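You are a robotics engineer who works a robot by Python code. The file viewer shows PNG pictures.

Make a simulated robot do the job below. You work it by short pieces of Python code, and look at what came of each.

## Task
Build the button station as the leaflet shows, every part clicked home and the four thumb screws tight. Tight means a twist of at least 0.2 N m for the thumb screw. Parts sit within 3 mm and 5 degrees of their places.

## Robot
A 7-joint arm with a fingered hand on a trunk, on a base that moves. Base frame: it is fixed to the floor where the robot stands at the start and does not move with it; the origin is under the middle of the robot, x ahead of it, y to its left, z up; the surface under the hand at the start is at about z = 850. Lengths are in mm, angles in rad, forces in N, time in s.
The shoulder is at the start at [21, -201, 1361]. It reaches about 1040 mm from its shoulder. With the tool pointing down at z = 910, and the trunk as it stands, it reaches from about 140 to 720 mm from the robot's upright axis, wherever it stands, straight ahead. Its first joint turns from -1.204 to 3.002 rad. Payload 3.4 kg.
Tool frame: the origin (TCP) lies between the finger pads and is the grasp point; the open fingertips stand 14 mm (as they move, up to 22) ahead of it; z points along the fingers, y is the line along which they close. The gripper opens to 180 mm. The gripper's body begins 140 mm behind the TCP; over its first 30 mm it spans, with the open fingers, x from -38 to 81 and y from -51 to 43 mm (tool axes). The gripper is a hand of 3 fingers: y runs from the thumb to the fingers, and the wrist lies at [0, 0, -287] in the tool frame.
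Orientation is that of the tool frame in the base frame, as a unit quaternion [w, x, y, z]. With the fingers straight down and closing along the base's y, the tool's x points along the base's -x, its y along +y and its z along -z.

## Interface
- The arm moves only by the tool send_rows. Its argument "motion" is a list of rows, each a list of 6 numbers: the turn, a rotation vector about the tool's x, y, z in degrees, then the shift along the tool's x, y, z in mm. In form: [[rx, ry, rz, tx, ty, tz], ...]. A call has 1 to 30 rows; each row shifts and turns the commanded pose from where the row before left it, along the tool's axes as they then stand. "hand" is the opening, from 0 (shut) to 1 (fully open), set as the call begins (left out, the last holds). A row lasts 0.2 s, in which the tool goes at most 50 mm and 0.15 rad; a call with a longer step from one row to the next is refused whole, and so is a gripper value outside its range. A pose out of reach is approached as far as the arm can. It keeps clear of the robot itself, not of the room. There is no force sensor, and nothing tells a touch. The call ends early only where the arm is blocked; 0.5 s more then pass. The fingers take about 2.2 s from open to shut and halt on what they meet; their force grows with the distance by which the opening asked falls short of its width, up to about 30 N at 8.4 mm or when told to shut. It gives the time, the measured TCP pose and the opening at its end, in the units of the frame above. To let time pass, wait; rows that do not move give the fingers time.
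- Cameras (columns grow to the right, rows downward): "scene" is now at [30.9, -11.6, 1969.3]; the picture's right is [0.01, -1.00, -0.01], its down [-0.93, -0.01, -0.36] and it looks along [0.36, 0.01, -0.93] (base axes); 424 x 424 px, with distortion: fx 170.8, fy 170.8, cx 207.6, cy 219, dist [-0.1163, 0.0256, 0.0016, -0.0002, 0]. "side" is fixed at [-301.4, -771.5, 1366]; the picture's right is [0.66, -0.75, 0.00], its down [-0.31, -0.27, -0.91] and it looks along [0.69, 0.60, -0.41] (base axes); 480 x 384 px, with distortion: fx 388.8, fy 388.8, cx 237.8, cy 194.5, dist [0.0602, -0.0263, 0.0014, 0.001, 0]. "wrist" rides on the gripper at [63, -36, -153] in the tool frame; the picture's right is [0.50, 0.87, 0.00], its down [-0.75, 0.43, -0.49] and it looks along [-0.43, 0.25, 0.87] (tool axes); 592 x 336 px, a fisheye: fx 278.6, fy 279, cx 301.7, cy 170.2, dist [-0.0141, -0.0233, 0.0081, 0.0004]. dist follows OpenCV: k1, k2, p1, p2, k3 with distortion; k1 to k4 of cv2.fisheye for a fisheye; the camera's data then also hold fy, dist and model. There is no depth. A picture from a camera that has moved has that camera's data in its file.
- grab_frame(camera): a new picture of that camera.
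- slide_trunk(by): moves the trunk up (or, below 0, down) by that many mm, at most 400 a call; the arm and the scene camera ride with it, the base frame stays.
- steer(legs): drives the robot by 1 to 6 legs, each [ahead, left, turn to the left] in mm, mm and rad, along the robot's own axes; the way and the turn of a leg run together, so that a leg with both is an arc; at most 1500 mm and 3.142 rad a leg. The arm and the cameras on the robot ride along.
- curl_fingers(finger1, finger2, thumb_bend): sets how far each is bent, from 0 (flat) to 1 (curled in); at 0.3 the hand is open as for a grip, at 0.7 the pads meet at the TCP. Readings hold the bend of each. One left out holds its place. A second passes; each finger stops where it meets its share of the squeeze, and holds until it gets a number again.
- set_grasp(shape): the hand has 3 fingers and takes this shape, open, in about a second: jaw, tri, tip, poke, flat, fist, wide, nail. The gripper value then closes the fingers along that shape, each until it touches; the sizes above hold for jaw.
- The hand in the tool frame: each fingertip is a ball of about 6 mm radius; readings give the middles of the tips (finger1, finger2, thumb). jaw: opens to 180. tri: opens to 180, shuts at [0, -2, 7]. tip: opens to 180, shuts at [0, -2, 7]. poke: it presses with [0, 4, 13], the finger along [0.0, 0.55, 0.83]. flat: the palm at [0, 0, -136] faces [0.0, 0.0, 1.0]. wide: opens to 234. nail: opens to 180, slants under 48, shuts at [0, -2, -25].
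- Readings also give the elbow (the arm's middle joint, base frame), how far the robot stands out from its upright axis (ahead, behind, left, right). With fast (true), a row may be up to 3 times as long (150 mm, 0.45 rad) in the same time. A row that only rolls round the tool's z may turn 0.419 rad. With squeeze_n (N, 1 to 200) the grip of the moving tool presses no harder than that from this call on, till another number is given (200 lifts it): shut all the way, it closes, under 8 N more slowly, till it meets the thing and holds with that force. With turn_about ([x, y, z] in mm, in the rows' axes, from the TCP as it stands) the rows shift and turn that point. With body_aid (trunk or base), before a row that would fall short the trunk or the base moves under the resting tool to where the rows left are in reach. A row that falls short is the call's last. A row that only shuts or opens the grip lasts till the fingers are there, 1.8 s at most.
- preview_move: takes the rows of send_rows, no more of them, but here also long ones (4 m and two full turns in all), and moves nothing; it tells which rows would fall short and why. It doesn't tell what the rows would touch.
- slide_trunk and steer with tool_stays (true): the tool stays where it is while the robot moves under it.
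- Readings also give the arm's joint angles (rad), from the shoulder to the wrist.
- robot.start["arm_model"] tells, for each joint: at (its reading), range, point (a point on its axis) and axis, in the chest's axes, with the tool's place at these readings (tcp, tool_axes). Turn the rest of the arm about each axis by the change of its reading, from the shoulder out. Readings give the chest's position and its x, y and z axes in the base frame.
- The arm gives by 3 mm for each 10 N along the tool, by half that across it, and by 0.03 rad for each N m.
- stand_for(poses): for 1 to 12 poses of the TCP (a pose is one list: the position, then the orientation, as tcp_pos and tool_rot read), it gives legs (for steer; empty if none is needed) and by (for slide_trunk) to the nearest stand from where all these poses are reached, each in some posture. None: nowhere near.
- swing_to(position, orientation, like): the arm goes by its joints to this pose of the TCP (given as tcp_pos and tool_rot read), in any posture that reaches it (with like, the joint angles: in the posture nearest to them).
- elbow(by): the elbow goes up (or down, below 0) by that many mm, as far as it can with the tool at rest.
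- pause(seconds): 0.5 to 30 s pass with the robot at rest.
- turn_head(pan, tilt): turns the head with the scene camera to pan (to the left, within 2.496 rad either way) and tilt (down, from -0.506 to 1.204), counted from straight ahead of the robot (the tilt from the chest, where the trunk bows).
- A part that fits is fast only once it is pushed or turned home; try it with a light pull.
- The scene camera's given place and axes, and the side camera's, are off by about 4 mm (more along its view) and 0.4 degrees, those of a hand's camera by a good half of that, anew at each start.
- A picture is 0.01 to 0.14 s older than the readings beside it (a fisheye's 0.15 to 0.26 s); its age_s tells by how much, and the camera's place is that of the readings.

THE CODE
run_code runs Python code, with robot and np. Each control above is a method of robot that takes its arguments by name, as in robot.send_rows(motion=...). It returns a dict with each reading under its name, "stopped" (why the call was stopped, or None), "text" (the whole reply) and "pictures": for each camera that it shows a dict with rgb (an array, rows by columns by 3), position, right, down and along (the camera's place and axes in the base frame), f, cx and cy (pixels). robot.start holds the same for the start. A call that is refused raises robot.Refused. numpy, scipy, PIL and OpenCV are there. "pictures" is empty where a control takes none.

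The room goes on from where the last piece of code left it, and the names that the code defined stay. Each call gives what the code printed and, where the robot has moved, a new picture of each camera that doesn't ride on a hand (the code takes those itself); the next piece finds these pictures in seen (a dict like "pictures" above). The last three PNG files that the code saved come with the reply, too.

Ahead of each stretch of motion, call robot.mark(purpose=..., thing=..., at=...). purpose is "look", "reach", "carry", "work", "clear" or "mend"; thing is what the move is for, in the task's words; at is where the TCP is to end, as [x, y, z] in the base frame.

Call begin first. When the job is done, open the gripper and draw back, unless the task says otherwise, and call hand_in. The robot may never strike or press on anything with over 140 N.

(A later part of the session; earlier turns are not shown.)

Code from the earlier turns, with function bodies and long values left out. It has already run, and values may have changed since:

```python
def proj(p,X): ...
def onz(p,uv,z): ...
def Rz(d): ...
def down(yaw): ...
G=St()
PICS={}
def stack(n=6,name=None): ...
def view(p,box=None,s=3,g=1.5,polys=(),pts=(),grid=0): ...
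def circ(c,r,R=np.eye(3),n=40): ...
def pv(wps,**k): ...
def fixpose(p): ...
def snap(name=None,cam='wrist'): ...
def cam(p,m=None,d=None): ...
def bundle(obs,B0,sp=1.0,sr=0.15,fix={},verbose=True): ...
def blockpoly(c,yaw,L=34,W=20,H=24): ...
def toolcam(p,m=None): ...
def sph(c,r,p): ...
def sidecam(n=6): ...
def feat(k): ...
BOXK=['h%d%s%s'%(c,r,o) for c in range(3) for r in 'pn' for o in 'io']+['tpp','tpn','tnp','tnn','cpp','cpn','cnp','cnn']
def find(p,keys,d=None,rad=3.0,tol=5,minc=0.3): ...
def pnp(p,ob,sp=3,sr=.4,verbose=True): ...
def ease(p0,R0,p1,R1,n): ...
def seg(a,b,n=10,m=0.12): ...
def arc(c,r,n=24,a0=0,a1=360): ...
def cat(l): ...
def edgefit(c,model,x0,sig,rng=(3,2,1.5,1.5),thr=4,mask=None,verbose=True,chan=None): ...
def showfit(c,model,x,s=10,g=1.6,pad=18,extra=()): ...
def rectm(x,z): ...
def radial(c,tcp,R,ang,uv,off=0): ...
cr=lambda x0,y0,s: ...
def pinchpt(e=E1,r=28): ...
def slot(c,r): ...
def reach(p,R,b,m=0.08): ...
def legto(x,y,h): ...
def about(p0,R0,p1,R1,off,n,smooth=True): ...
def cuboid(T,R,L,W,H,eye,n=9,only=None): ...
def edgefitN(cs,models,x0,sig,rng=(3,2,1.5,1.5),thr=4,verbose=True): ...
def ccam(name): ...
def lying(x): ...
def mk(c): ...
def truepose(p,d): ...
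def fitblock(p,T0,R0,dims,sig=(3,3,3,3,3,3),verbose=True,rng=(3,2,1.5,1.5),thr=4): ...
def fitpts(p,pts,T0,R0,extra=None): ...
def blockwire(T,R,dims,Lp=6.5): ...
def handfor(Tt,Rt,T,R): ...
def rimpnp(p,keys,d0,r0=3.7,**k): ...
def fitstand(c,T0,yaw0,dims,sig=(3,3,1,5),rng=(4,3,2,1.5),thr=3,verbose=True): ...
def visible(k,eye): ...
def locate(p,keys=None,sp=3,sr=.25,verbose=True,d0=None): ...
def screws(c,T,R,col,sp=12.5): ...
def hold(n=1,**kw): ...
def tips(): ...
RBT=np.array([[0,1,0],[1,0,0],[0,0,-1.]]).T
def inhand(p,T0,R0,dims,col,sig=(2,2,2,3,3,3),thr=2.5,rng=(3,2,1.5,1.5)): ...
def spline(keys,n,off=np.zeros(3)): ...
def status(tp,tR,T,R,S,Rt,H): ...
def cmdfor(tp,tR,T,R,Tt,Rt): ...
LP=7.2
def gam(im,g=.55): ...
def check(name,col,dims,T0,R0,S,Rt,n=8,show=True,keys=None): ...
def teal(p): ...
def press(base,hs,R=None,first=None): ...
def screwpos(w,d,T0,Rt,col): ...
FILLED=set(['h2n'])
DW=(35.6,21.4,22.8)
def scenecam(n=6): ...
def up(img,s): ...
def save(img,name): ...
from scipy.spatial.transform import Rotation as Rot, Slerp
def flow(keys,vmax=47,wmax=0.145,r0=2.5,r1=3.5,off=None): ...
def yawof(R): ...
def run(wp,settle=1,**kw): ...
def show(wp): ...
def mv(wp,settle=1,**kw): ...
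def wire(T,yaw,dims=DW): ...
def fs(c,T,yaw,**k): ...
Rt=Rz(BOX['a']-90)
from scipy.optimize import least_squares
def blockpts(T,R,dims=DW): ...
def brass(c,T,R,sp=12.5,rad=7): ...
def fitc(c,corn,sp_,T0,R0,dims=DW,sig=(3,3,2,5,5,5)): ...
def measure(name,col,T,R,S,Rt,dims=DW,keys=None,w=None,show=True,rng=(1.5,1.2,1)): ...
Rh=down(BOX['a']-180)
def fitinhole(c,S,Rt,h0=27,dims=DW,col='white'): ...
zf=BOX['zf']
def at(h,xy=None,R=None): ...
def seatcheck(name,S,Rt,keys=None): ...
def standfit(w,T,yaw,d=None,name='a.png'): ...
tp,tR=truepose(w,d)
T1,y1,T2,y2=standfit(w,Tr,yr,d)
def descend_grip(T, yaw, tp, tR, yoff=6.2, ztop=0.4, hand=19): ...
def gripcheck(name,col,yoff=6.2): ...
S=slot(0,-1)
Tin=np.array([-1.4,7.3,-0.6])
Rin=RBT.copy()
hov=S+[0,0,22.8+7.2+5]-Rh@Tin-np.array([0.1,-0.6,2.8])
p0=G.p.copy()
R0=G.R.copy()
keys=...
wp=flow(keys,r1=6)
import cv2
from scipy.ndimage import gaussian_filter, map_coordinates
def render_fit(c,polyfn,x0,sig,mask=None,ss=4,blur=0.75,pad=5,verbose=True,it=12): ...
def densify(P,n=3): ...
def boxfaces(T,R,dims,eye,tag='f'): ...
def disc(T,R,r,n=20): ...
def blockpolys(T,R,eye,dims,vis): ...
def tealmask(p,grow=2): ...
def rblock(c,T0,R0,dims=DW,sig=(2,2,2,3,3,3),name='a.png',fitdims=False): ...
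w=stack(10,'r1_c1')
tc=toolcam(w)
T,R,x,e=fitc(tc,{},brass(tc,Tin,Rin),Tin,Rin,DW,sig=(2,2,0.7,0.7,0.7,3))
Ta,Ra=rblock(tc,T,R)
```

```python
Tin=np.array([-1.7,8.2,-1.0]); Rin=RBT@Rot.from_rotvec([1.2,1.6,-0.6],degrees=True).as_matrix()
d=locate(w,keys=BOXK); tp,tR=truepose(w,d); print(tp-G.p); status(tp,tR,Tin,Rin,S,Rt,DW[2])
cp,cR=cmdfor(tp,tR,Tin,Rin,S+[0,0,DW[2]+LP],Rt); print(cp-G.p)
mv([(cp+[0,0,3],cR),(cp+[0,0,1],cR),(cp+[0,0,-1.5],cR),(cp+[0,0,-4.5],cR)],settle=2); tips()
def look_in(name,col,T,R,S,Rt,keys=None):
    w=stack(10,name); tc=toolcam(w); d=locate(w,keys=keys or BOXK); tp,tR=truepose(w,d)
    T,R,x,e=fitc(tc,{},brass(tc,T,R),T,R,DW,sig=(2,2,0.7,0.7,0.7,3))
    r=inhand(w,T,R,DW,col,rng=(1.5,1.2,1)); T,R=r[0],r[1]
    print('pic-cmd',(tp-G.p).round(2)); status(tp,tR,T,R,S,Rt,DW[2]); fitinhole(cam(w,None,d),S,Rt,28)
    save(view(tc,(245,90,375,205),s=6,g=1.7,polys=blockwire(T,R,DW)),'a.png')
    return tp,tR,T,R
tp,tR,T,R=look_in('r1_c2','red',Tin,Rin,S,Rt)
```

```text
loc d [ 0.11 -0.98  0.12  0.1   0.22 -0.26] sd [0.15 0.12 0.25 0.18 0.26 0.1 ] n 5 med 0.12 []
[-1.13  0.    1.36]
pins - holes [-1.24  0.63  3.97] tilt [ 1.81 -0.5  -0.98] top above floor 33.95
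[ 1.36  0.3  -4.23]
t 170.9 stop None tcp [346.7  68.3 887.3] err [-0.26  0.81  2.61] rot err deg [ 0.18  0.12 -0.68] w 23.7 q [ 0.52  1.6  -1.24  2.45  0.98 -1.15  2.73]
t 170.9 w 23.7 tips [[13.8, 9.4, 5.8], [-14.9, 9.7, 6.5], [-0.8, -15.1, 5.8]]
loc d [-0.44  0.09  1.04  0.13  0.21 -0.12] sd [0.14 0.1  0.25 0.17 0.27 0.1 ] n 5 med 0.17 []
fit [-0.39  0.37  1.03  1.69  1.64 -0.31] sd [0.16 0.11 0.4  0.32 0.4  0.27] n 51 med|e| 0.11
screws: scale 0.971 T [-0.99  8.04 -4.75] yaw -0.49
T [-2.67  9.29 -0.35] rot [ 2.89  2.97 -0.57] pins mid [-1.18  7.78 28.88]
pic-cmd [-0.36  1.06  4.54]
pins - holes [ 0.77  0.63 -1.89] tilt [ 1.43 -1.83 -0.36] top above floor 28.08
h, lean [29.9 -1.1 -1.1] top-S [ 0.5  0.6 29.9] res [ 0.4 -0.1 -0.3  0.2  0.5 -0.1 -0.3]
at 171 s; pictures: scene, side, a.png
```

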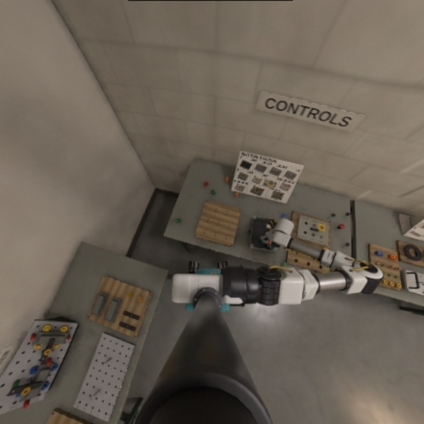

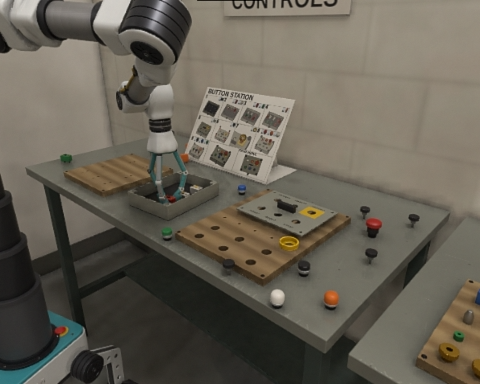

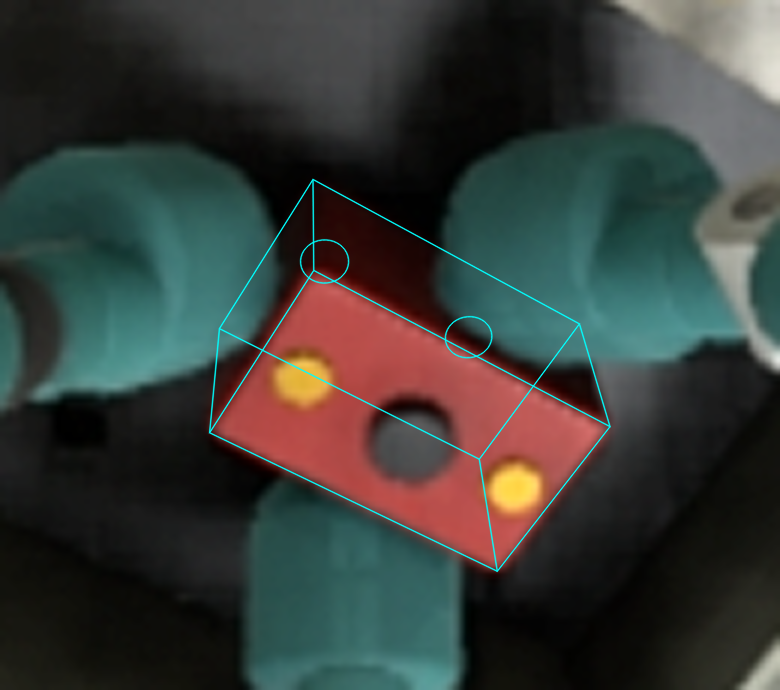

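```python
robot.mark(purpose='work',thing='red block',at=list(map(float,G.p-[0,0,3])))
q=G.p.copy()
mv([(q+[-0.3,-0.3,-2.2],G.R),(q+[-0.5,-0.5,-4.5],G.R)],settle=2); tips()
tp,tR,T,R=look_in('r1_c3','red',T,R,S,Rt); print(tp[2]-zf)
```

```text
t 171.8 stop None tcp [345.3  68.6 885.8] err [-1.16  1.61  5.61] rot err deg [-0.04 -0.12 -0.44] w 24.3 q [ 0.51  1.6  -1.25  2.45  0.97 -1.14  2.74]
t 171.8 w 24.3 tips [[13.8, 9.4, 5.8], [-16.5, 9.7, 6.0], [-0.8, -15.1, 5.8]]
loc d [ 0.27 -1.66  1.22 -0.01  0.26 -0.16] sd [0.13 0.1  0.23 0.15 0.28 0.09] n 5 med 0.12 []
fit [ 0.81 -0.49 -1.77  1.79  0.9   0.13] sd [0.15 0.1  0.35 0.35 0.34 0.27] n 55 med|e| 0.15
screws: scale 0.9723 T [-1.64  7.91 -7.17] yaw -0.93
T [-3.26  9.07 -3.05] rot [ 4.7   3.07 -0.1 ] pins mid [-0.86  7.5  26.11]
pic-cmd [-0.2   1.42  6.9 ]
pins - holes [ 0.84  0.8  -1.26] tilt [ 1.5  -3.7   0.23] top above floor 28.67
h, lean [29.9  1.1 -1. ] top-S [-0.6  0.5 29.9] res [ 0.8 -0.4 -0.7  0.5  0.5  0.1 -0.3]
25.275313842924106
at 172 s; pictures: scene, side, a.png
```

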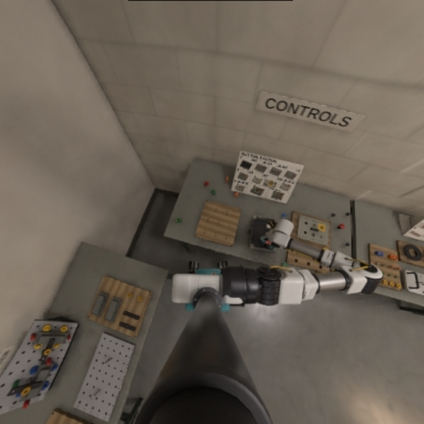

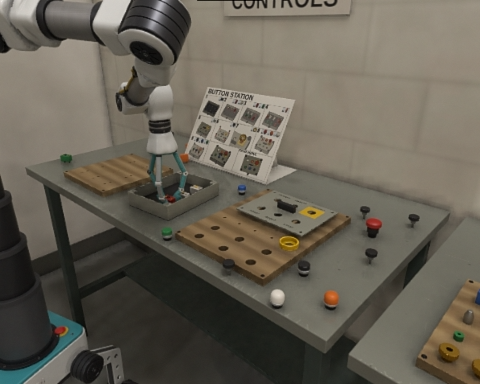

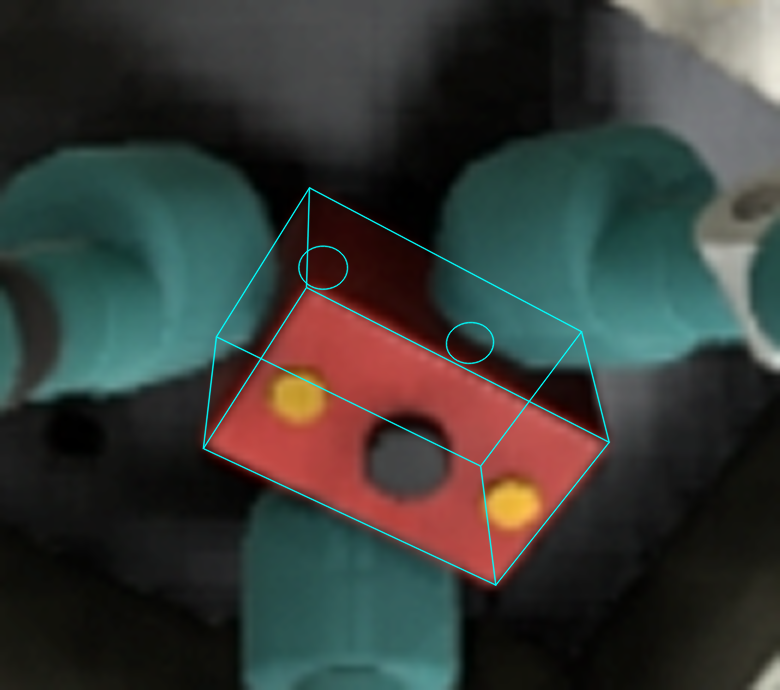

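```python
robot.mark(purpose='mend',thing='red block',at=list(map(float,G.p+[0,0,5])))
# unloaded offset for the new command
tp0=G.p+np.array([-0.5,0.7,2.0])
cp,cR=cmdfor(tp0,tR,T,R,S+[0,0,DW[2]+LP],Rt); print(cp-G.p, Rot.from_matrix(cR@G.R.T).as_rotvec(degrees=True))
mv([(G.p+[0,0,5],G.R),(G.p+[0,0,9.5],G.R),(cp+[0,0,4.5],cR),(cp+[0,0,1.8],cR)],settle=2); tips()
tp,tR,T,R=look_in('r1_c4','red',T,R,S,Rt)
w=PICS['r1_c4']; d=locate(w,keys=BOXK,verbose=False); c=cam(w,None,d)
save(view(c,(110,0,480,300),s=3,g=2.0,polys=[circ(feat(k)[0] if isinstance(feat(k),tuple) else feat(k),3.3) for k in BOXK]),'b.png')
```

```text
[1.2  0.6  5.84] [-1.5   3.7  -0.23]
t 173.4 stop None tcp [345.8  67.8 887.4] err [-1.86  0.21 -0.43] rot err deg [ 0.01  0.13 -0.39] w 24.3 q [ 0.55  1.55 -1.2   2.42  1.08 -1.25  2.7 ]
t 173.4 w 24.3 tips [[14.8, 8.7, 6.0], [-15.1, 10.4, 6.1], [-0.8, -15.1, 5.8]]
loc d [ 0.7  -0.26  2.63 -0.05  0.17 -0.27] sd [0.17 0.11 0.28 0.15 0.27 0.1 ] n 5 med 0.22 []
fit [-0.51  0.43  1.23 -1.33  1.37 -0.83] sd [0.14 0.1  0.34 0.34 0.35 0.28] n 56 med|e| 0.13
screws: scale 0.9728 T [-1.07  8.54 -6.06] yaw 0.07
T [-2.64  9.71 -1.98] rot [ 3.36  4.26 -0.13] pins mid [-0.92  7.54 27.19]
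pic-cmd [-0.85  1.44  1.46]
pins - holes [-0.54  0.68  0.18] tilt [1.17 1.55 0.05] top above floor 30.16
h, lean [30.8 -1.1 -0.6] top-S [ 0.6  0.4 30.8] res [ 1.9 -1.  -1.6  1.2  0.7 -0.1 -0.1]
at 173 s; pictures: scene, side, a.png, b.png
```

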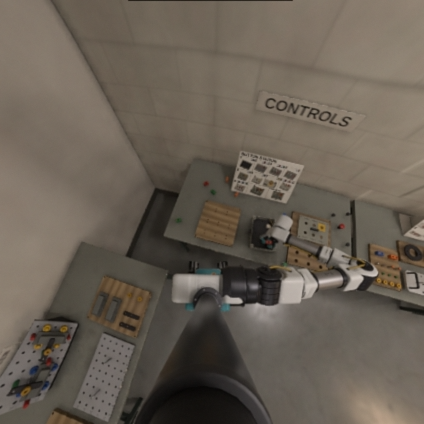

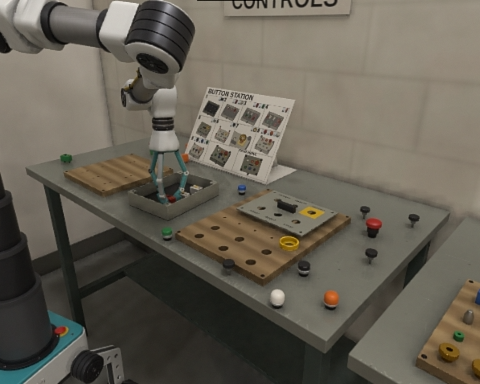

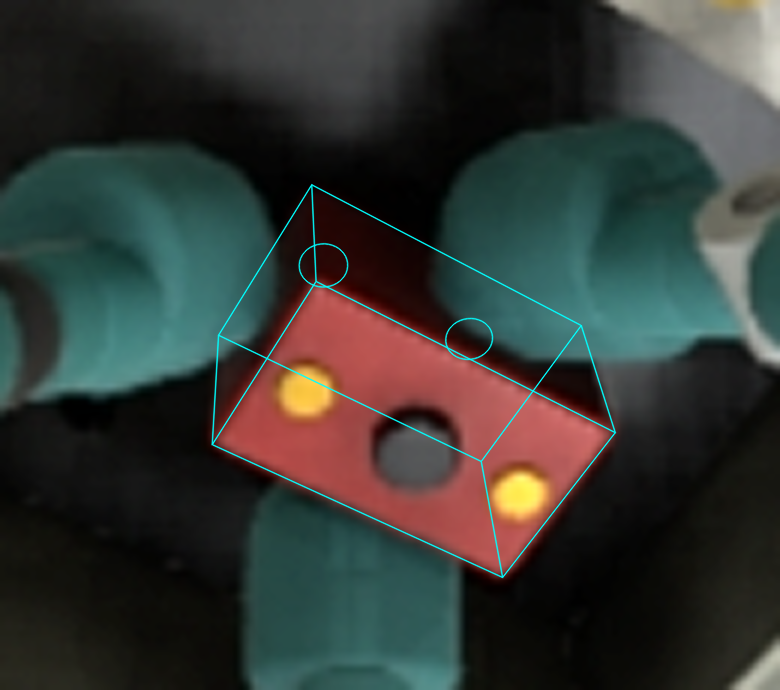

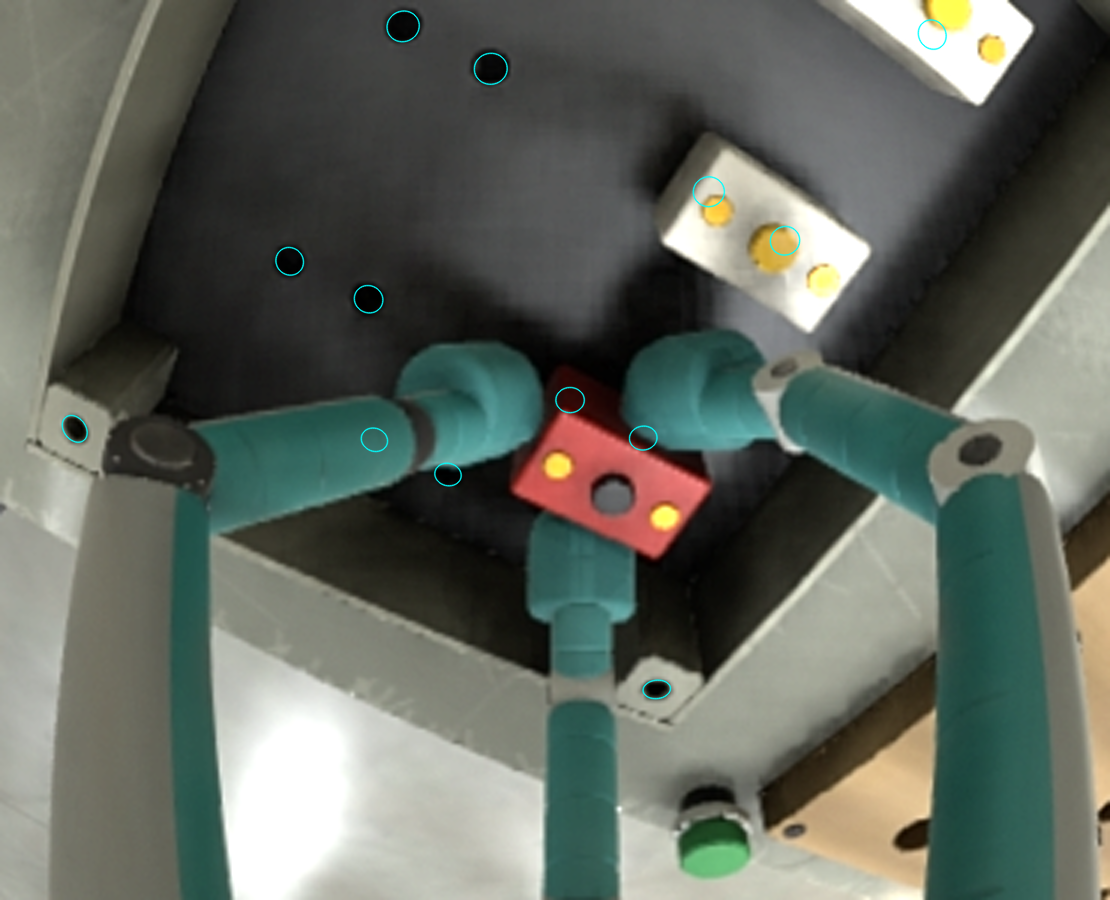

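```python
def cams(names): 
    out=[]
    for n in names:
        ww=PICS[n]; out.append(cam(ww,None,locate(ww,keys=BOXK,verbose=False)))
    return out
def triang(cs,uvs):
    X0=onz(cs[0],uvs[0],885)
    s=least_squares(lambda X:np.concatenate([proj(c,X)[0]-u for c,u in zip(cs,uvs)]),X0); return s.x,np.abs(s.fun).max()
for Sx,names in((slot(1,-1),['t0','t1','r1_c1','r1_c2','r1_c3','r1_c4']),(slot(2,-1),['w1_rel','w1_seat','t0','t1','t2','t3','p2'])):
    cs=cams(names); U=[brass(c,Sx+[0,0,22.8],Rt,rad=6) for c in cs]
    X=[triang(cs,[u[i] for u in U]) for i in(0,1)]
    print([((Rt.T@(x-Sx)).round(2),round(e,2)) for x,e in X])
# shape fit on the seated white block seen from the side
c=cams(['r1_c4'])[0]
Tw,Rw=rblock(c,slot(1,-1)+[0,0,22.8],Rt,sig=(.2,.2,2,.3,.3,.3),fitdims=True)
```

```text
[(array([-13.06,   0.45,  24.97]), np.float64(0.4)), (array([11.79,  0.42, 24.75]), np.float64(0.42))]
[(array([-12.27,   0.2 ,  24.54]), np.float64(0.15)), (array([12.71,  0.15, 24.22]), np.float64(0.15))]
rfit [ 0.21 -0.01 -1.37 -0.12  0.02  0.13  0.04 -0.03 -1.11] sd [0.04 0.12 0.33 0.19 0.25 0.15 0.11 0.08 0.53] it 11
at 173 s; pictures: a.png
```

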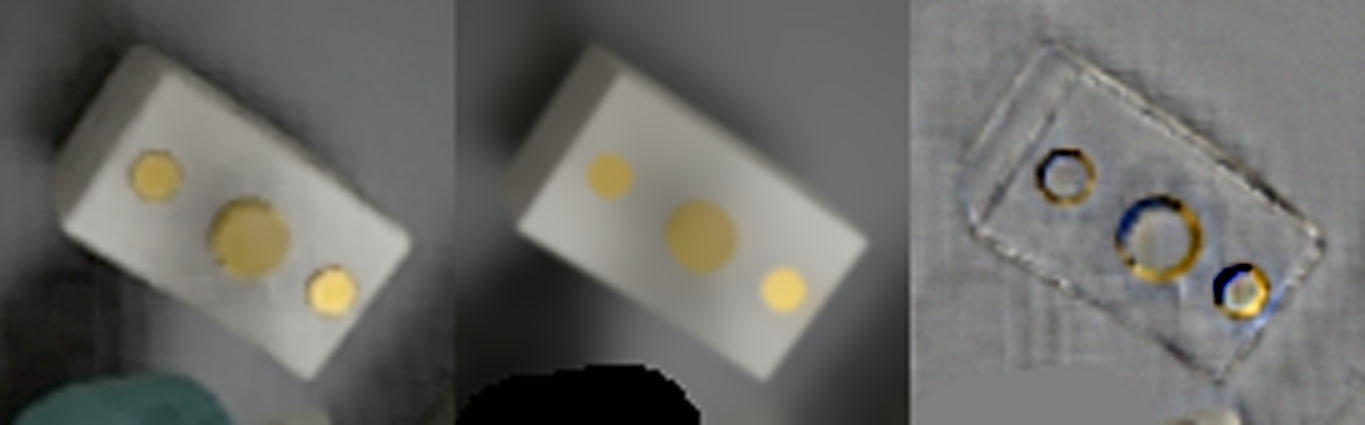

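```python
pin=G.p+G.R@np.array([-0.5,7.2,27])
dR=Rot.from_rotvec([-1.0,-0.8,0],degrees=True).as_matrix()
q=pin+dR@(G.p-pin)+[0.1,-1.1,0]; Q=dR@G.R
mv([(q,Q),(q-[0,0,1.5],Q),(q-[0,0,3.5],Q),(q-[0,0,6],Q)],settle=2); tips()
tp,tR,T,R=look_in('r1_c5','red',T,R,S,Rt); print(tp[2]-zf)
for n in['w1_c2','w1_c3','w1_c4']: fitinhole(cams([n])[0],slot(1,-1),Rt,28)
```

```text
t 174.7 stop None tcp [346.7  68.5 883.8] err [-0.69  1.55  2.11] rot err deg [ 0.24  0.21 -0.45] w 23.6 q [ 0.54  1.54 -1.21  2.42  1.04 -1.26  2.72]
t 174.7 w 23.6 tips [[13.7, 9.7, 5.3], [-14.7, 9.7, 6.3], [0.7, -14.5, 6.1]]
loc d [ 0.5  -0.22  1.09  0.07  0.29 -0.31] sd [0.14 0.09 0.27 0.15 0.34 0.09] n 5 med 0.16 []
fit [ 0.11 -0.13 -0.43 -0.31  1.03 -0.42] sd [0.15 0.1  0.36 0.35 0.37 0.28] n 56 med|e| 0.14
screws: scale 0.9754 T [-1.33  8.75 -6.59] yaw -0.3
T [-2.81  9.74 -2.92] rot [ 3.04  4.8  -0.36] pins mid [-1.25  7.3  26.24]
pic-cmd [-0.51  0.91  3.83]
pins - holes [-0.48 -0.55 -2.53] tilt [ 0.94  1.31 -0.3 ] top above floor 27.46
h, lean [29.9 -2.8  0.2] top-S [ 1.5 -0.  29.9] res [-0.2  0.2  0.1 -0.2  0.5 -0.4  0.1]
23.708906878563084
h, lean [31.9  0.3 -0.5] top-S [-0.2  0.3 31.9] res [-0.2  0.2  0.1 -0.3  1.   0.  -0.1]
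h, lean [29.2 -0.3 -1.4] top-S [ 0.1  0.7 29.2] res [-0.1  0.1  0.1 -0.2  0.3 -0.  -0.4]
h, lean [27.5 -1.8 -3.8] top-S [ 0.8  1.9 27.4] res [ 0.2 -0.1 -0.2  0.1 -0.1 -0.2 -0.9]
at 175 s; pictures: scene, side, a.png
```

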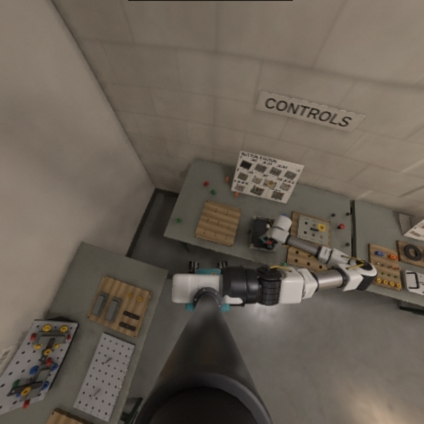

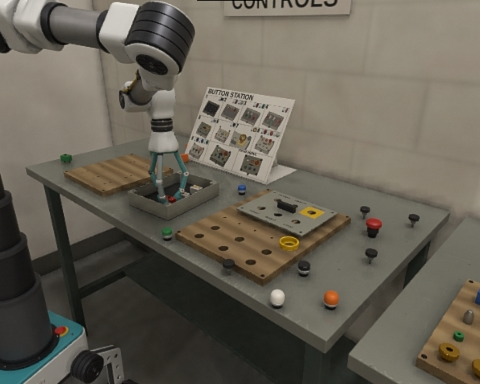

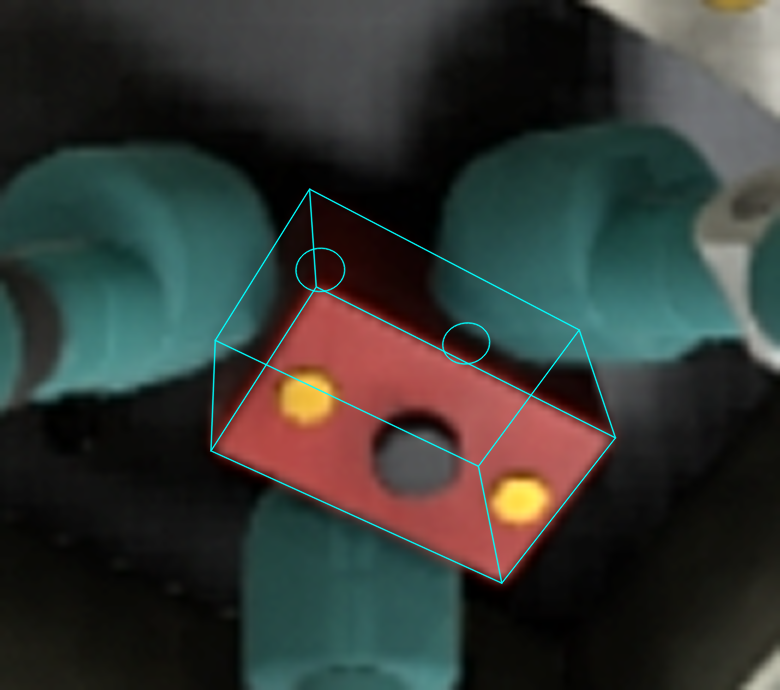

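```python
robot.mark(purpose='work',thing='red block',at=list(map(float,G.p-[0,0,3])))
q=G.p.copy()
mv([(q+[-0.3,0,-2.2],G.R),(q+[-0.5,0,-4.5],G.R)],settle=2); tips()
tp,tR,T,R=look_in('r1_c6','red',T,R,S,Rt); print(tp[2]-zf)
```

```text
t 175.6 stop None tcp [345.5  68.5 877.8] err [-1.39  1.55  0.61] rot err deg [ 0.24  0.21 -0.45] w 23.6 q [ 0.53  1.53 -1.22  2.41  1.03 -1.25  2.72]
t 175.6 w 23.6 tips [[13.7, 9.7, 5.3], [-15.7, 8.8, 6.0], [0.7, -14.5, 6.1]]
loc d [-0.57 -0.37  2.    0.17  0.44 -0.2 ] sd [0.14 0.09 0.33 0.17 0.56 0.11] n 5 med 0.24 []
fit [-0.54  0.33  1.2   0.32  0.1   0.78] sd [0.18 0.12 0.39 0.5  0.4  0.34] n 52 med|e| 0.14
screws: scale 0.9703 T [-1.78  8.77 -6.64] yaw -1.01
T [-3.53  9.95 -2.2 ] rot [3.39 4.37 0.39] pins mid [-1.81  7.72 26.97]
pic-cmd [-0.58  0.99  2.67]
pins - holes [-1.7  -0.93 -8.85] tilt [0.66 1.13 0.55] top above floor 21.14
h, lean [24.3 -1.3 -0. ] top-S [ 0.6  0.1 24.3] res [-0.2  0.   0.2 -0.  -0.9 -0.2 -0. ]
18.052413837375298
at 176 s; pictures: scene, side, a.png
```

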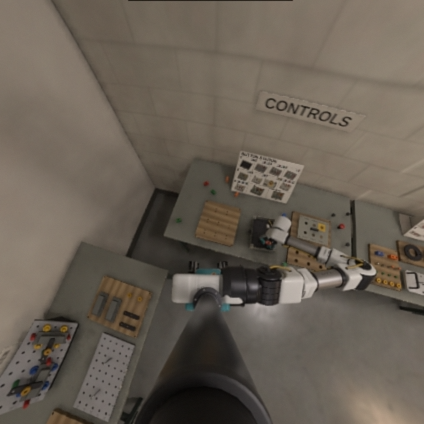

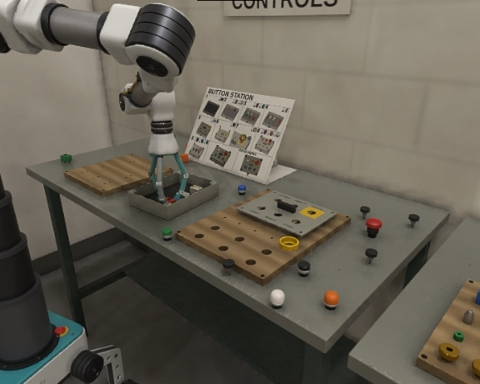

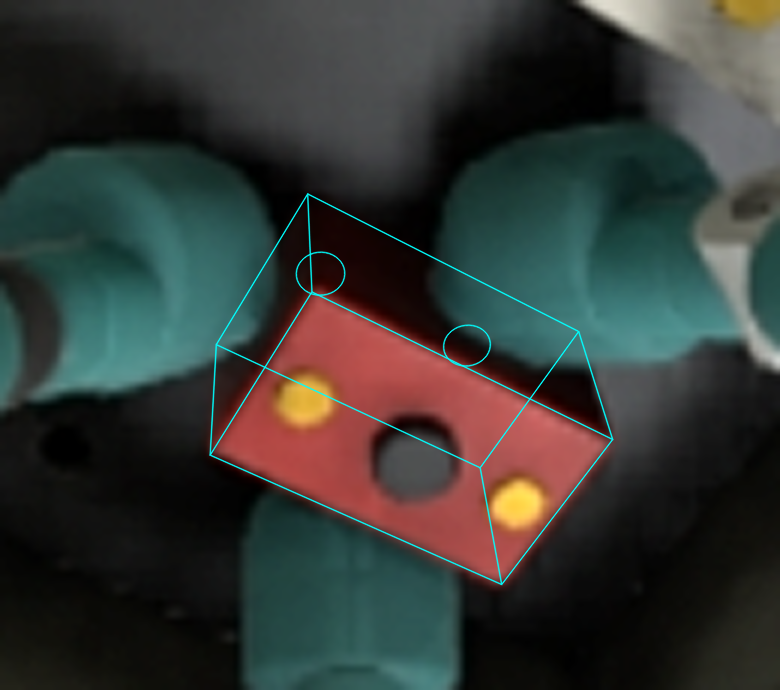

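```python
q=G.p.copy()
mv([(q+[0,0,-2],G.R),(q+[0,0,-4],G.R)],settle=2); tips()
tp,tR,T,R=look_in('r1_c7','red',T,R,S,Rt); print(tp[2]-zf)
```

```text
t 176.5 stop None tcp [344.7  68.7 878.1] err [-2.19  1.75  4.91] rot err deg [ 0.01  0.08 -0.44] w 24.1 q [ 0.52  1.53 -1.22  2.41  1.02 -1.25  2.72]
t 176.5 w 24.1 tips [[13.7, 9.7, 5.3], [-15.7, 8.8, 6.0], [0.2, -15.2, 6.0]]
loc d [ 0.19 -0.1   2.3   0.    0.28  0.02] sd [0.12 0.08 0.25 0.14 0.32 0.09] n 5 med 0.16 []
fit [ 0.17 -0.12 -0.35  0.82  0.76 -0.47] sd [0.17 0.12 0.4  0.46 0.39 0.33] n 47 med|e| 0.12
screws: scale 0.9725 T [-1.99  9.07 -7.23] yaw -0.13
T [-3.6  10.18 -3.15] rot [ 4.18  4.55 -0.46] pins mid [-1.45  7.87 25.98]
pic-cmd [-0.62  1.57  5.38]
pins - holes [-1.19 -0.52 -9.16] tilt [ 0.65  0.14 -0.17] top above floor 20.84
h, lean [23.2 -0.3 -0.3] top-S [ 0.1  0.1 23.2] res [ 0.3 -0.2 -0.2  0.3 -1.2 -0.  -0.1]
16.754431035825405
at 177 s; pictures: scene, side, a.png
```

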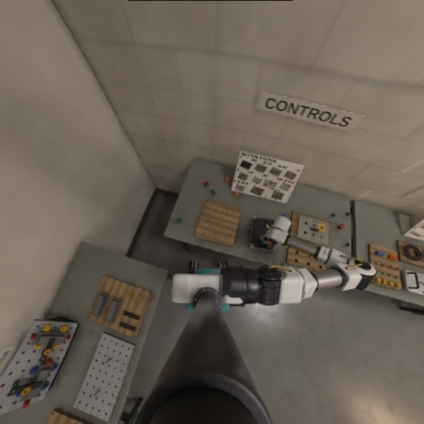

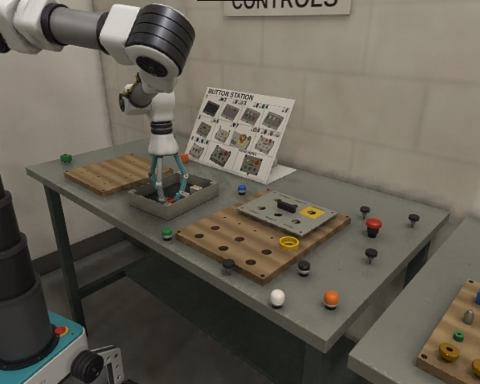

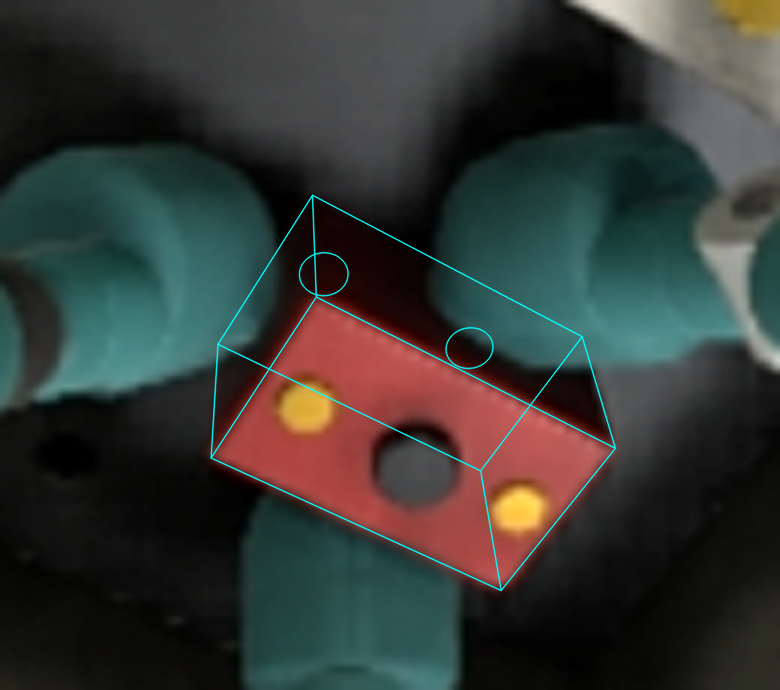

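```python
q=G.p.copy()
mv([(q+[0,0,4],G.R),(q+[0,0,7],G.R)],settle=2); tips()
tp,tR,T,R=look_in('r1_c8','red',T,R,S,Rt); print(tp[2]-zf)
```

```text
t 177.6 stop None tcp [345.3  68.9 878.3] err [-1.59  1.95 -1.89] rot err deg [ 0.36  0.1  -0.34] w 23.2 q [ 0.53  1.54 -1.22  2.42  1.03 -1.25  2.72]
t 177.6 w 23.2 tips [[14.8, 8.5, 6.7], [-14.4, 7.9, 7.1], [0.5, -15.1, 6.7]]
loc d [ 0.82 -0.42  2.55  0.05  0.3  -0.11] sd [0.13 0.08 0.26 0.14 0.34 0.09] n 5 med 0.19 []
fit [-0.83  0.58  2.04  0.19  0.27  0.22] sd [0.18 0.12 0.42 0.48 0.4  0.35] n 50 med|e| 0.12
screws: scale 0.9729 T [-1.82  8.71 -5.3 ] yaw -0.42
T [-3.32  9.77 -1.24] rot [ 4.37  4.56 -0.23] pins mid [-1.08  7.45 27.88]
pic-cmd [-0.89  1.15  0.04]
pins - holes [-1.32 -0.51 -9.47] tilt [ 0.91  0.04 -0.09] top above floor 20.53
h, lean [23.1  0.1 -0.1] top-S [-0.   0.  23.1] res [-0.1 -0.1  0.1  0.1 -1.2  0.  -0. ]
18.41999005276773
at 178 s; pictures: scene, side, a.png
```

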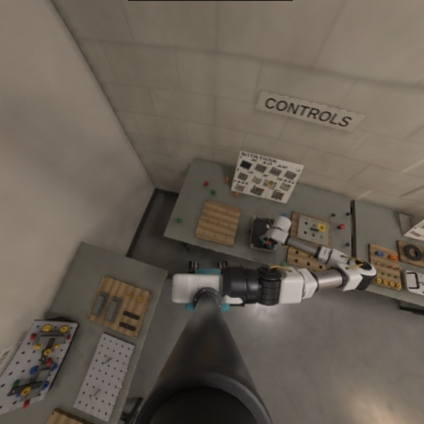

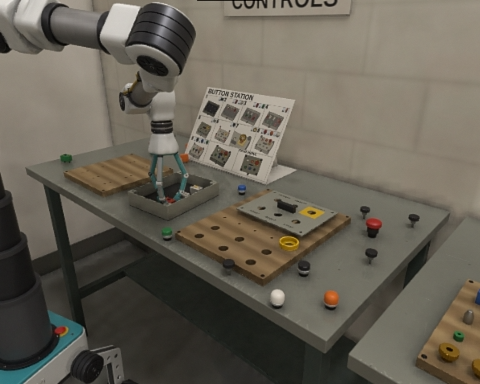

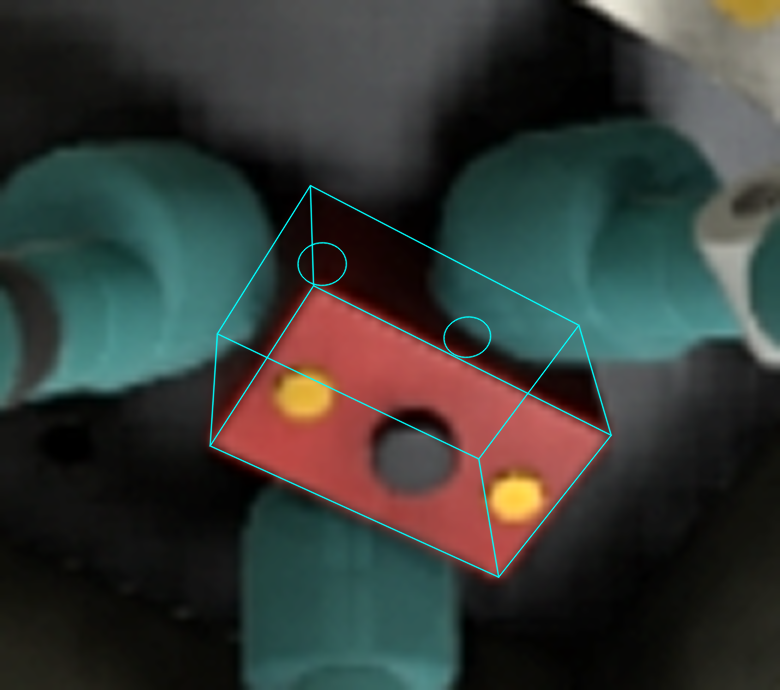

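```python
q=G.p.copy()
mv([(q+[0,0,2],G.R),(q+[0,0,4.5],G.R)],settle=3); tips()
tp,tR,T,R=look_in('r1_c9','red',T,R,S,Rt); print(tp[2]-zf)
```

```text
t 178.7 stop None tcp [345.   68.3 881.9] err [-1.89  1.35 -2.79] rot err deg [ 0.47  0.22 -0.35] w 22.9 q [ 0.53  1.54 -1.21  2.42  1.04 -1.25  2.72]
t 178.7 w 22.9 tips [[15.2, 8.8, 7.0], [-15.7, 9.3, 7.5], [0.5, -15.1, 6.7]]
loc d [-0.57  0.04  1.38  0.03  0.26 -0.15] sd [0.13 0.09 0.25 0.15 0.32 0.09] n 5 med 0.17 []
fit [-1.27  0.9   3.08 -0.19  0.02  0.76] sd [0.19 0.13 0.45 0.53 0.4  0.36] n 48 med|e| 0.18
screws: scale 0.9722 T [-1.56  8.47 -2.48] yaw -0.88
T [-3.15  9.6   1.78] rot [4.19 4.37 0.19] pins mid [-1.01  7.36 30.92]
pic-cmd [-0.73  1.07 -1.4 ]
pins - holes [-1.29 -0.71 -9.44] tilt [0.72 0.22 0.43] top above floor 20.55
h, lean [23.5 -0.6 -0.3] top-S [ 0.3  0.1 23.5] res [ 0.1 -0.1 -0.   0.2 -1.1 -0.1 -0.1]
21.47530620908458
at 179 s; pictures: scene, side, a.png
```

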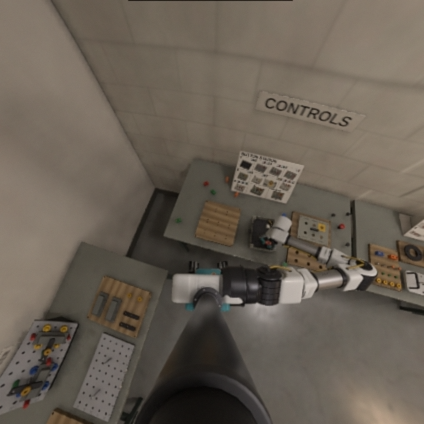

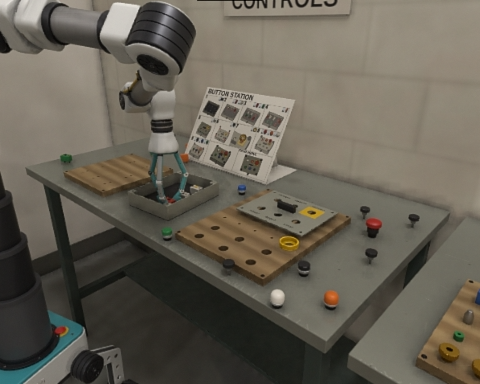

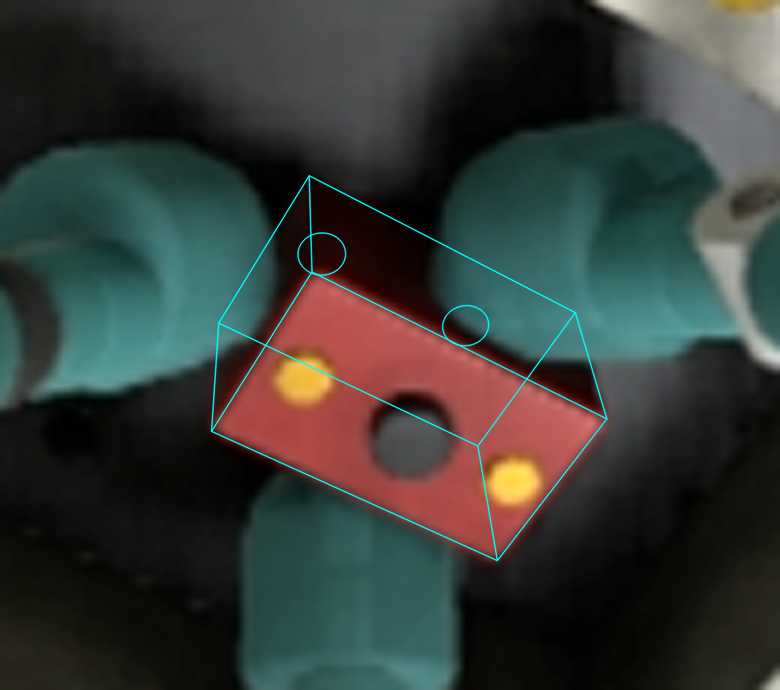

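```python
q=G.p.copy()
mv([(q+[0,0,-4],G.R),(q+[0,0,-7],G.R)],settle=0)
hold(1,hand=0,squeeze_n=7); tips()
tp,tR,T,R=look_in('r1_c10','red',np.array([-3.3,9.7,-1.5]),R,S,Rt); print(tp[2]-zf)
q=G.p.copy()
mv([(q+[0,0,2.5],G.R),(q+[0,0,5.5],G.R),(q+[0,0,8.5],G.R)],settle=2); tips()
tp,tR,T,R=look_in('r1_c11','red',T+[0,0,3],R,S,Rt); print(tp[2]-zf)
```

```text
t 179.4 stop None tcp [346.  69. 880.] err [-0.89  2.05  2.31] rot err deg [ 0.25  0.1  -0.33] w 23.9 q [ 0.52  1.54 -1.21  2.42  1.03 -1.25  2.72]
t 180.0 w 23.5 tips [[14.0, 9.3, 6.1], [-16.2, 9.4, 6.1], [0.5, -15.1, 6.7]]
loc d [ 1.3  -0.13  1.87  0.03  0.24 -0.2 ] sd [0.12 0.08 0.24 0.14 0.3  0.09] n 5 med 0.16 []
fit [-0.35  0.21  0.85  0.4   1.05 -0.44] sd [0.16 0.11 0.4  0.37 0.37 0.33] n 45 med|e| 0.13
screws: scale 0.9741 T [-1.83  8.57 -4.83] yaw -0.28
T [-3.3   9.58 -0.94] rot [ 4.56  5.12 -0.58] pins mid [-0.96  6.98 28.15]
pic-cmd [-0.55  1.18  3.57]
pins - holes [-0.81 -0.07 -8.74] tilt [ 1.35 -0.33 -0.46] top above floor 21.25
h, lean [23.4 -0.2 -0.2] top-S [ 0.1  0.1 23.4] res [ 0.1 -0.1  0.   0.2 -1.1 -0.  -0. ]
19.45304428078009
t 181.5 stop None tcp [345.7  68.6 883.1] err [-1.19  1.65 -3.09] rot err deg [ 0.35  0.32 -0.46] w 22.9 q [ 0.53  1.54 -1.21  2.42  1.04 -1.25  2.72]
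t 181.5 w 22.9 tips [[14.7, 8.2, 6.9], [-15.6, 9.3, 7.2], [0.5, -15.1, 6.7]]
loc d [ 0.31 -0.63  1.48  0.11  0.23 -0.11] sd [0.12 0.09 0.25 0.15 0.29 0.09] n 5 med 0.17 []
fit [-0.45  0.34  1.06 -0.47 -0.24  0.57] sd [0.17 0.12 0.43 0.4  0.4  0.36] n 44 med|e| 0.12
screws: scale 0.9732 T [-1.68  8.43 -1.43] yaw -0.66
T [-3.22  9.53  2.71] rot [4.12 4.35 0.2 ] pins mid [-1.12  7.3  31.85]
pic-cmd [-0.79  1.09 -2.08]
pins - holes [-1.51 -0.69 -9.55] tilt [0.71 0.22 0.35] top above floor 20.45
h, lean [23.1  0.2 -0.1] top-S [-0.1  0.  23.1] res [ 0.2 -0.2 -0.1  0.2 -1.2  0.  -0. ]
22.30079842564453
at 182 s; pictures: scene, side, a.png
```

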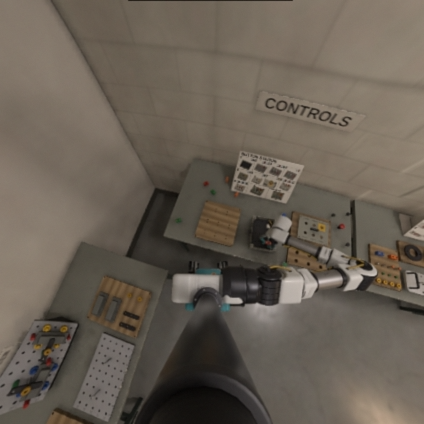

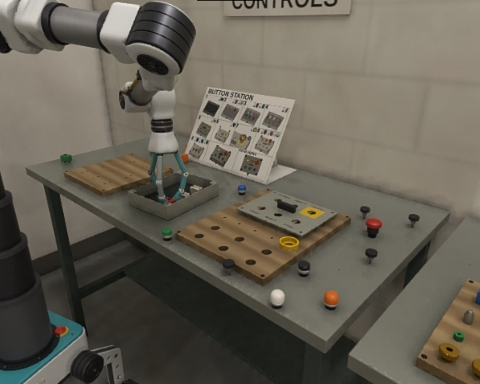

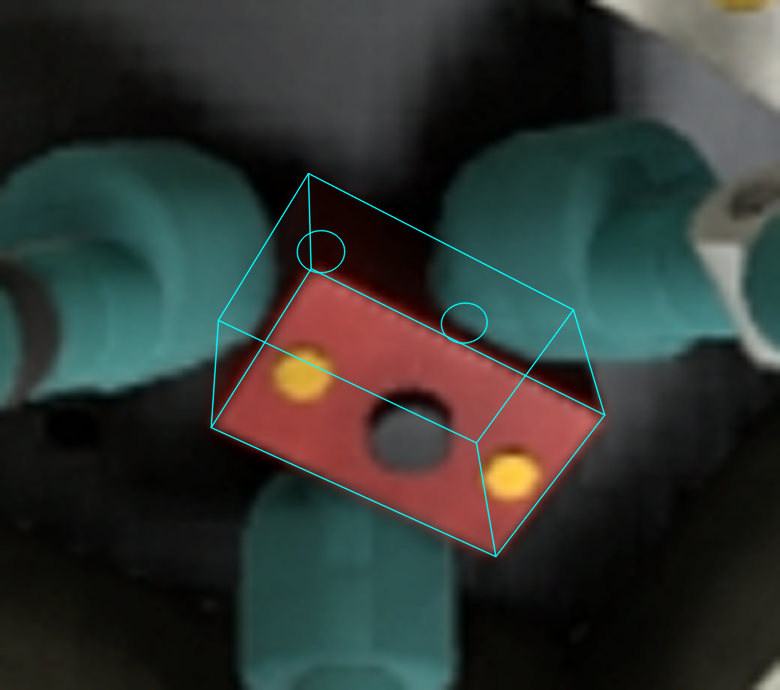

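```python
FILLED.add('h0n')
for n in ['leafA','leafB']:
    p=PICS[n]; print(n,p['rgb'].shape,p['position'].round(0)); 
A=PICS['leafA']['rgb']; B=PICS['leafB']['rgb']
g=lambda A,gm=0.7:255*(np.clip(A,0,255)/255.)**gm
save(up(g(A).astype(np.float32),2.6),'a.png'); save(up(g(B).astype(np.float32),2.6),'b.png')
for n,p in PICS.items():
    if isinstance(p,dict) and 'tcp' in p: print(n,p['tcp'].round(0),round(yawof(p['R'])),end=' | ')
```

```text
leafA (336, 592, 3) [ 544.   72. 1187.]
leafB (336, 592, 3) [ 534.  295. 1133.]
way1 [ 458. -336. 1147.] -10 | leafA [ 686.   72. 1095.] -26 | leafB [ 677.  295. 1042.] -26 | w2_hover [351. 258. 968.] -58 | W0 [ 335. -554. 1175.] 0 | w2_pre [338. 257. 904.] -51 | w2_pre2 [338. 257. 904.] -51 | w2_pre3 [338. 257. 904.] -51 | w2_m1 [386. 246. 947.] -51 | w2_m2 [394. 255. 940.] -37 | w2_m3 [393. 255. 940.] -37 | w2_m4 [396. 267. 903.] -37 | w2_m5 [395. 267. 903.] -37 | w2_m6 [396. 265. 904.] -37 | w2_m7 [396. 266. 887.] -43 | w2_m8 [393. 269. 859.] -43 | w2_m9 [393. 270. 862.] -43 | w2_m10 [393. 270. 861.] -43 | w2_m11 [395. 264. 900.] -43 | w2_m12 [379. 410. 914.] -68 | w2_m13 [380. 411. 896.] -69 | w2_m14 [381. 409. 893.] -68 | w2_r1 [394. 412. 945.] -92 | w2_r2 [392. 410. 910.] -88 | w2_r3 [392. 411. 893.] -89 | w2_r4 [392. 409. 937.] -89 | w2_b1 [461.  85. 896.] -171 | w2_b2 [458.  83. 886.] -170 | w2_b3 [459.  83. 886.] -170 | w2_b4 [457.  84. 888.] -167 | w2_b5 [457.  90. 887.] -117 | w2_b6 [460.  87. 881.] -118 | w2_b7 [459.  87. 881.] -118 | w2_b8 [459.  89. 879.] -118 | w2_b9 [459.  88. 879.] -118 | w2_b10 [455.  87. 879.] -118 | w2_b11 [447.  86. 878.] -118 | w2_b12 [446.  89. 878.] -118 | w2_b13 [460.  69. 927.] -176 | w2_b14 [461.  66. 911.] -176 | w2_b15 [460.  72. 894.] -176 | w2_b16 [460.  68. 910.] -176 | now [460.  73.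 888.] -176 | w1_hover [302. 688. 924.] 0 | w1_pre [295. 688. 898.] 0 | w1_grip [294. 689. 880.] 0 | w1_c1 [402.  69. 898.] -176 | w1_c2 [403.  72. 890.] -175 | w1_c3 [403.  73. 885.] -174 | w1_c4 [403.  72. 883.] -174 | w1_rel [402.  64. 917.] -176 | w1_press [403.  67. 899.] -176 | w1_seat [401.  69. 884.] -176 | t0 [402.  69. 882.] -176 | t1 [401.  69. 887.] -176 | t2 [401.  70. 895.] -176 | t3 [459.  72. 882.] -176 | t4 [460.  72. 886.] -176 | t5 [459.  73. 891.] -176 | p1 [459.  73. 898.] -176 | p2 [402.  66. 899.] -176 | r1_hover [516. 726. 908.] -88 | r1_grip [515. 728. 878.] -86 | r1_c1 [344.  68. 895.] -176 | r1_c2 [347.  68. 888.] -176 | r1_c3 [346.  70. 886.] -176 | r1_c4 [346.  69. 887.] -175 | r1_c5 [346.  68. 884.] -175 | r1_c6 [347.  68. 878.] -175 | r1_c7 [346.  69. 876.] -176 | r1_c8 [345.  69. 878.] -176 | r1_c9 [347.  68. 882.] -175 | r1_c10 [345.  68. 879.] -175 | r1_c11 [346.  69. 883.] -176 |
at 182 s; pictures: a.png, b.png
```

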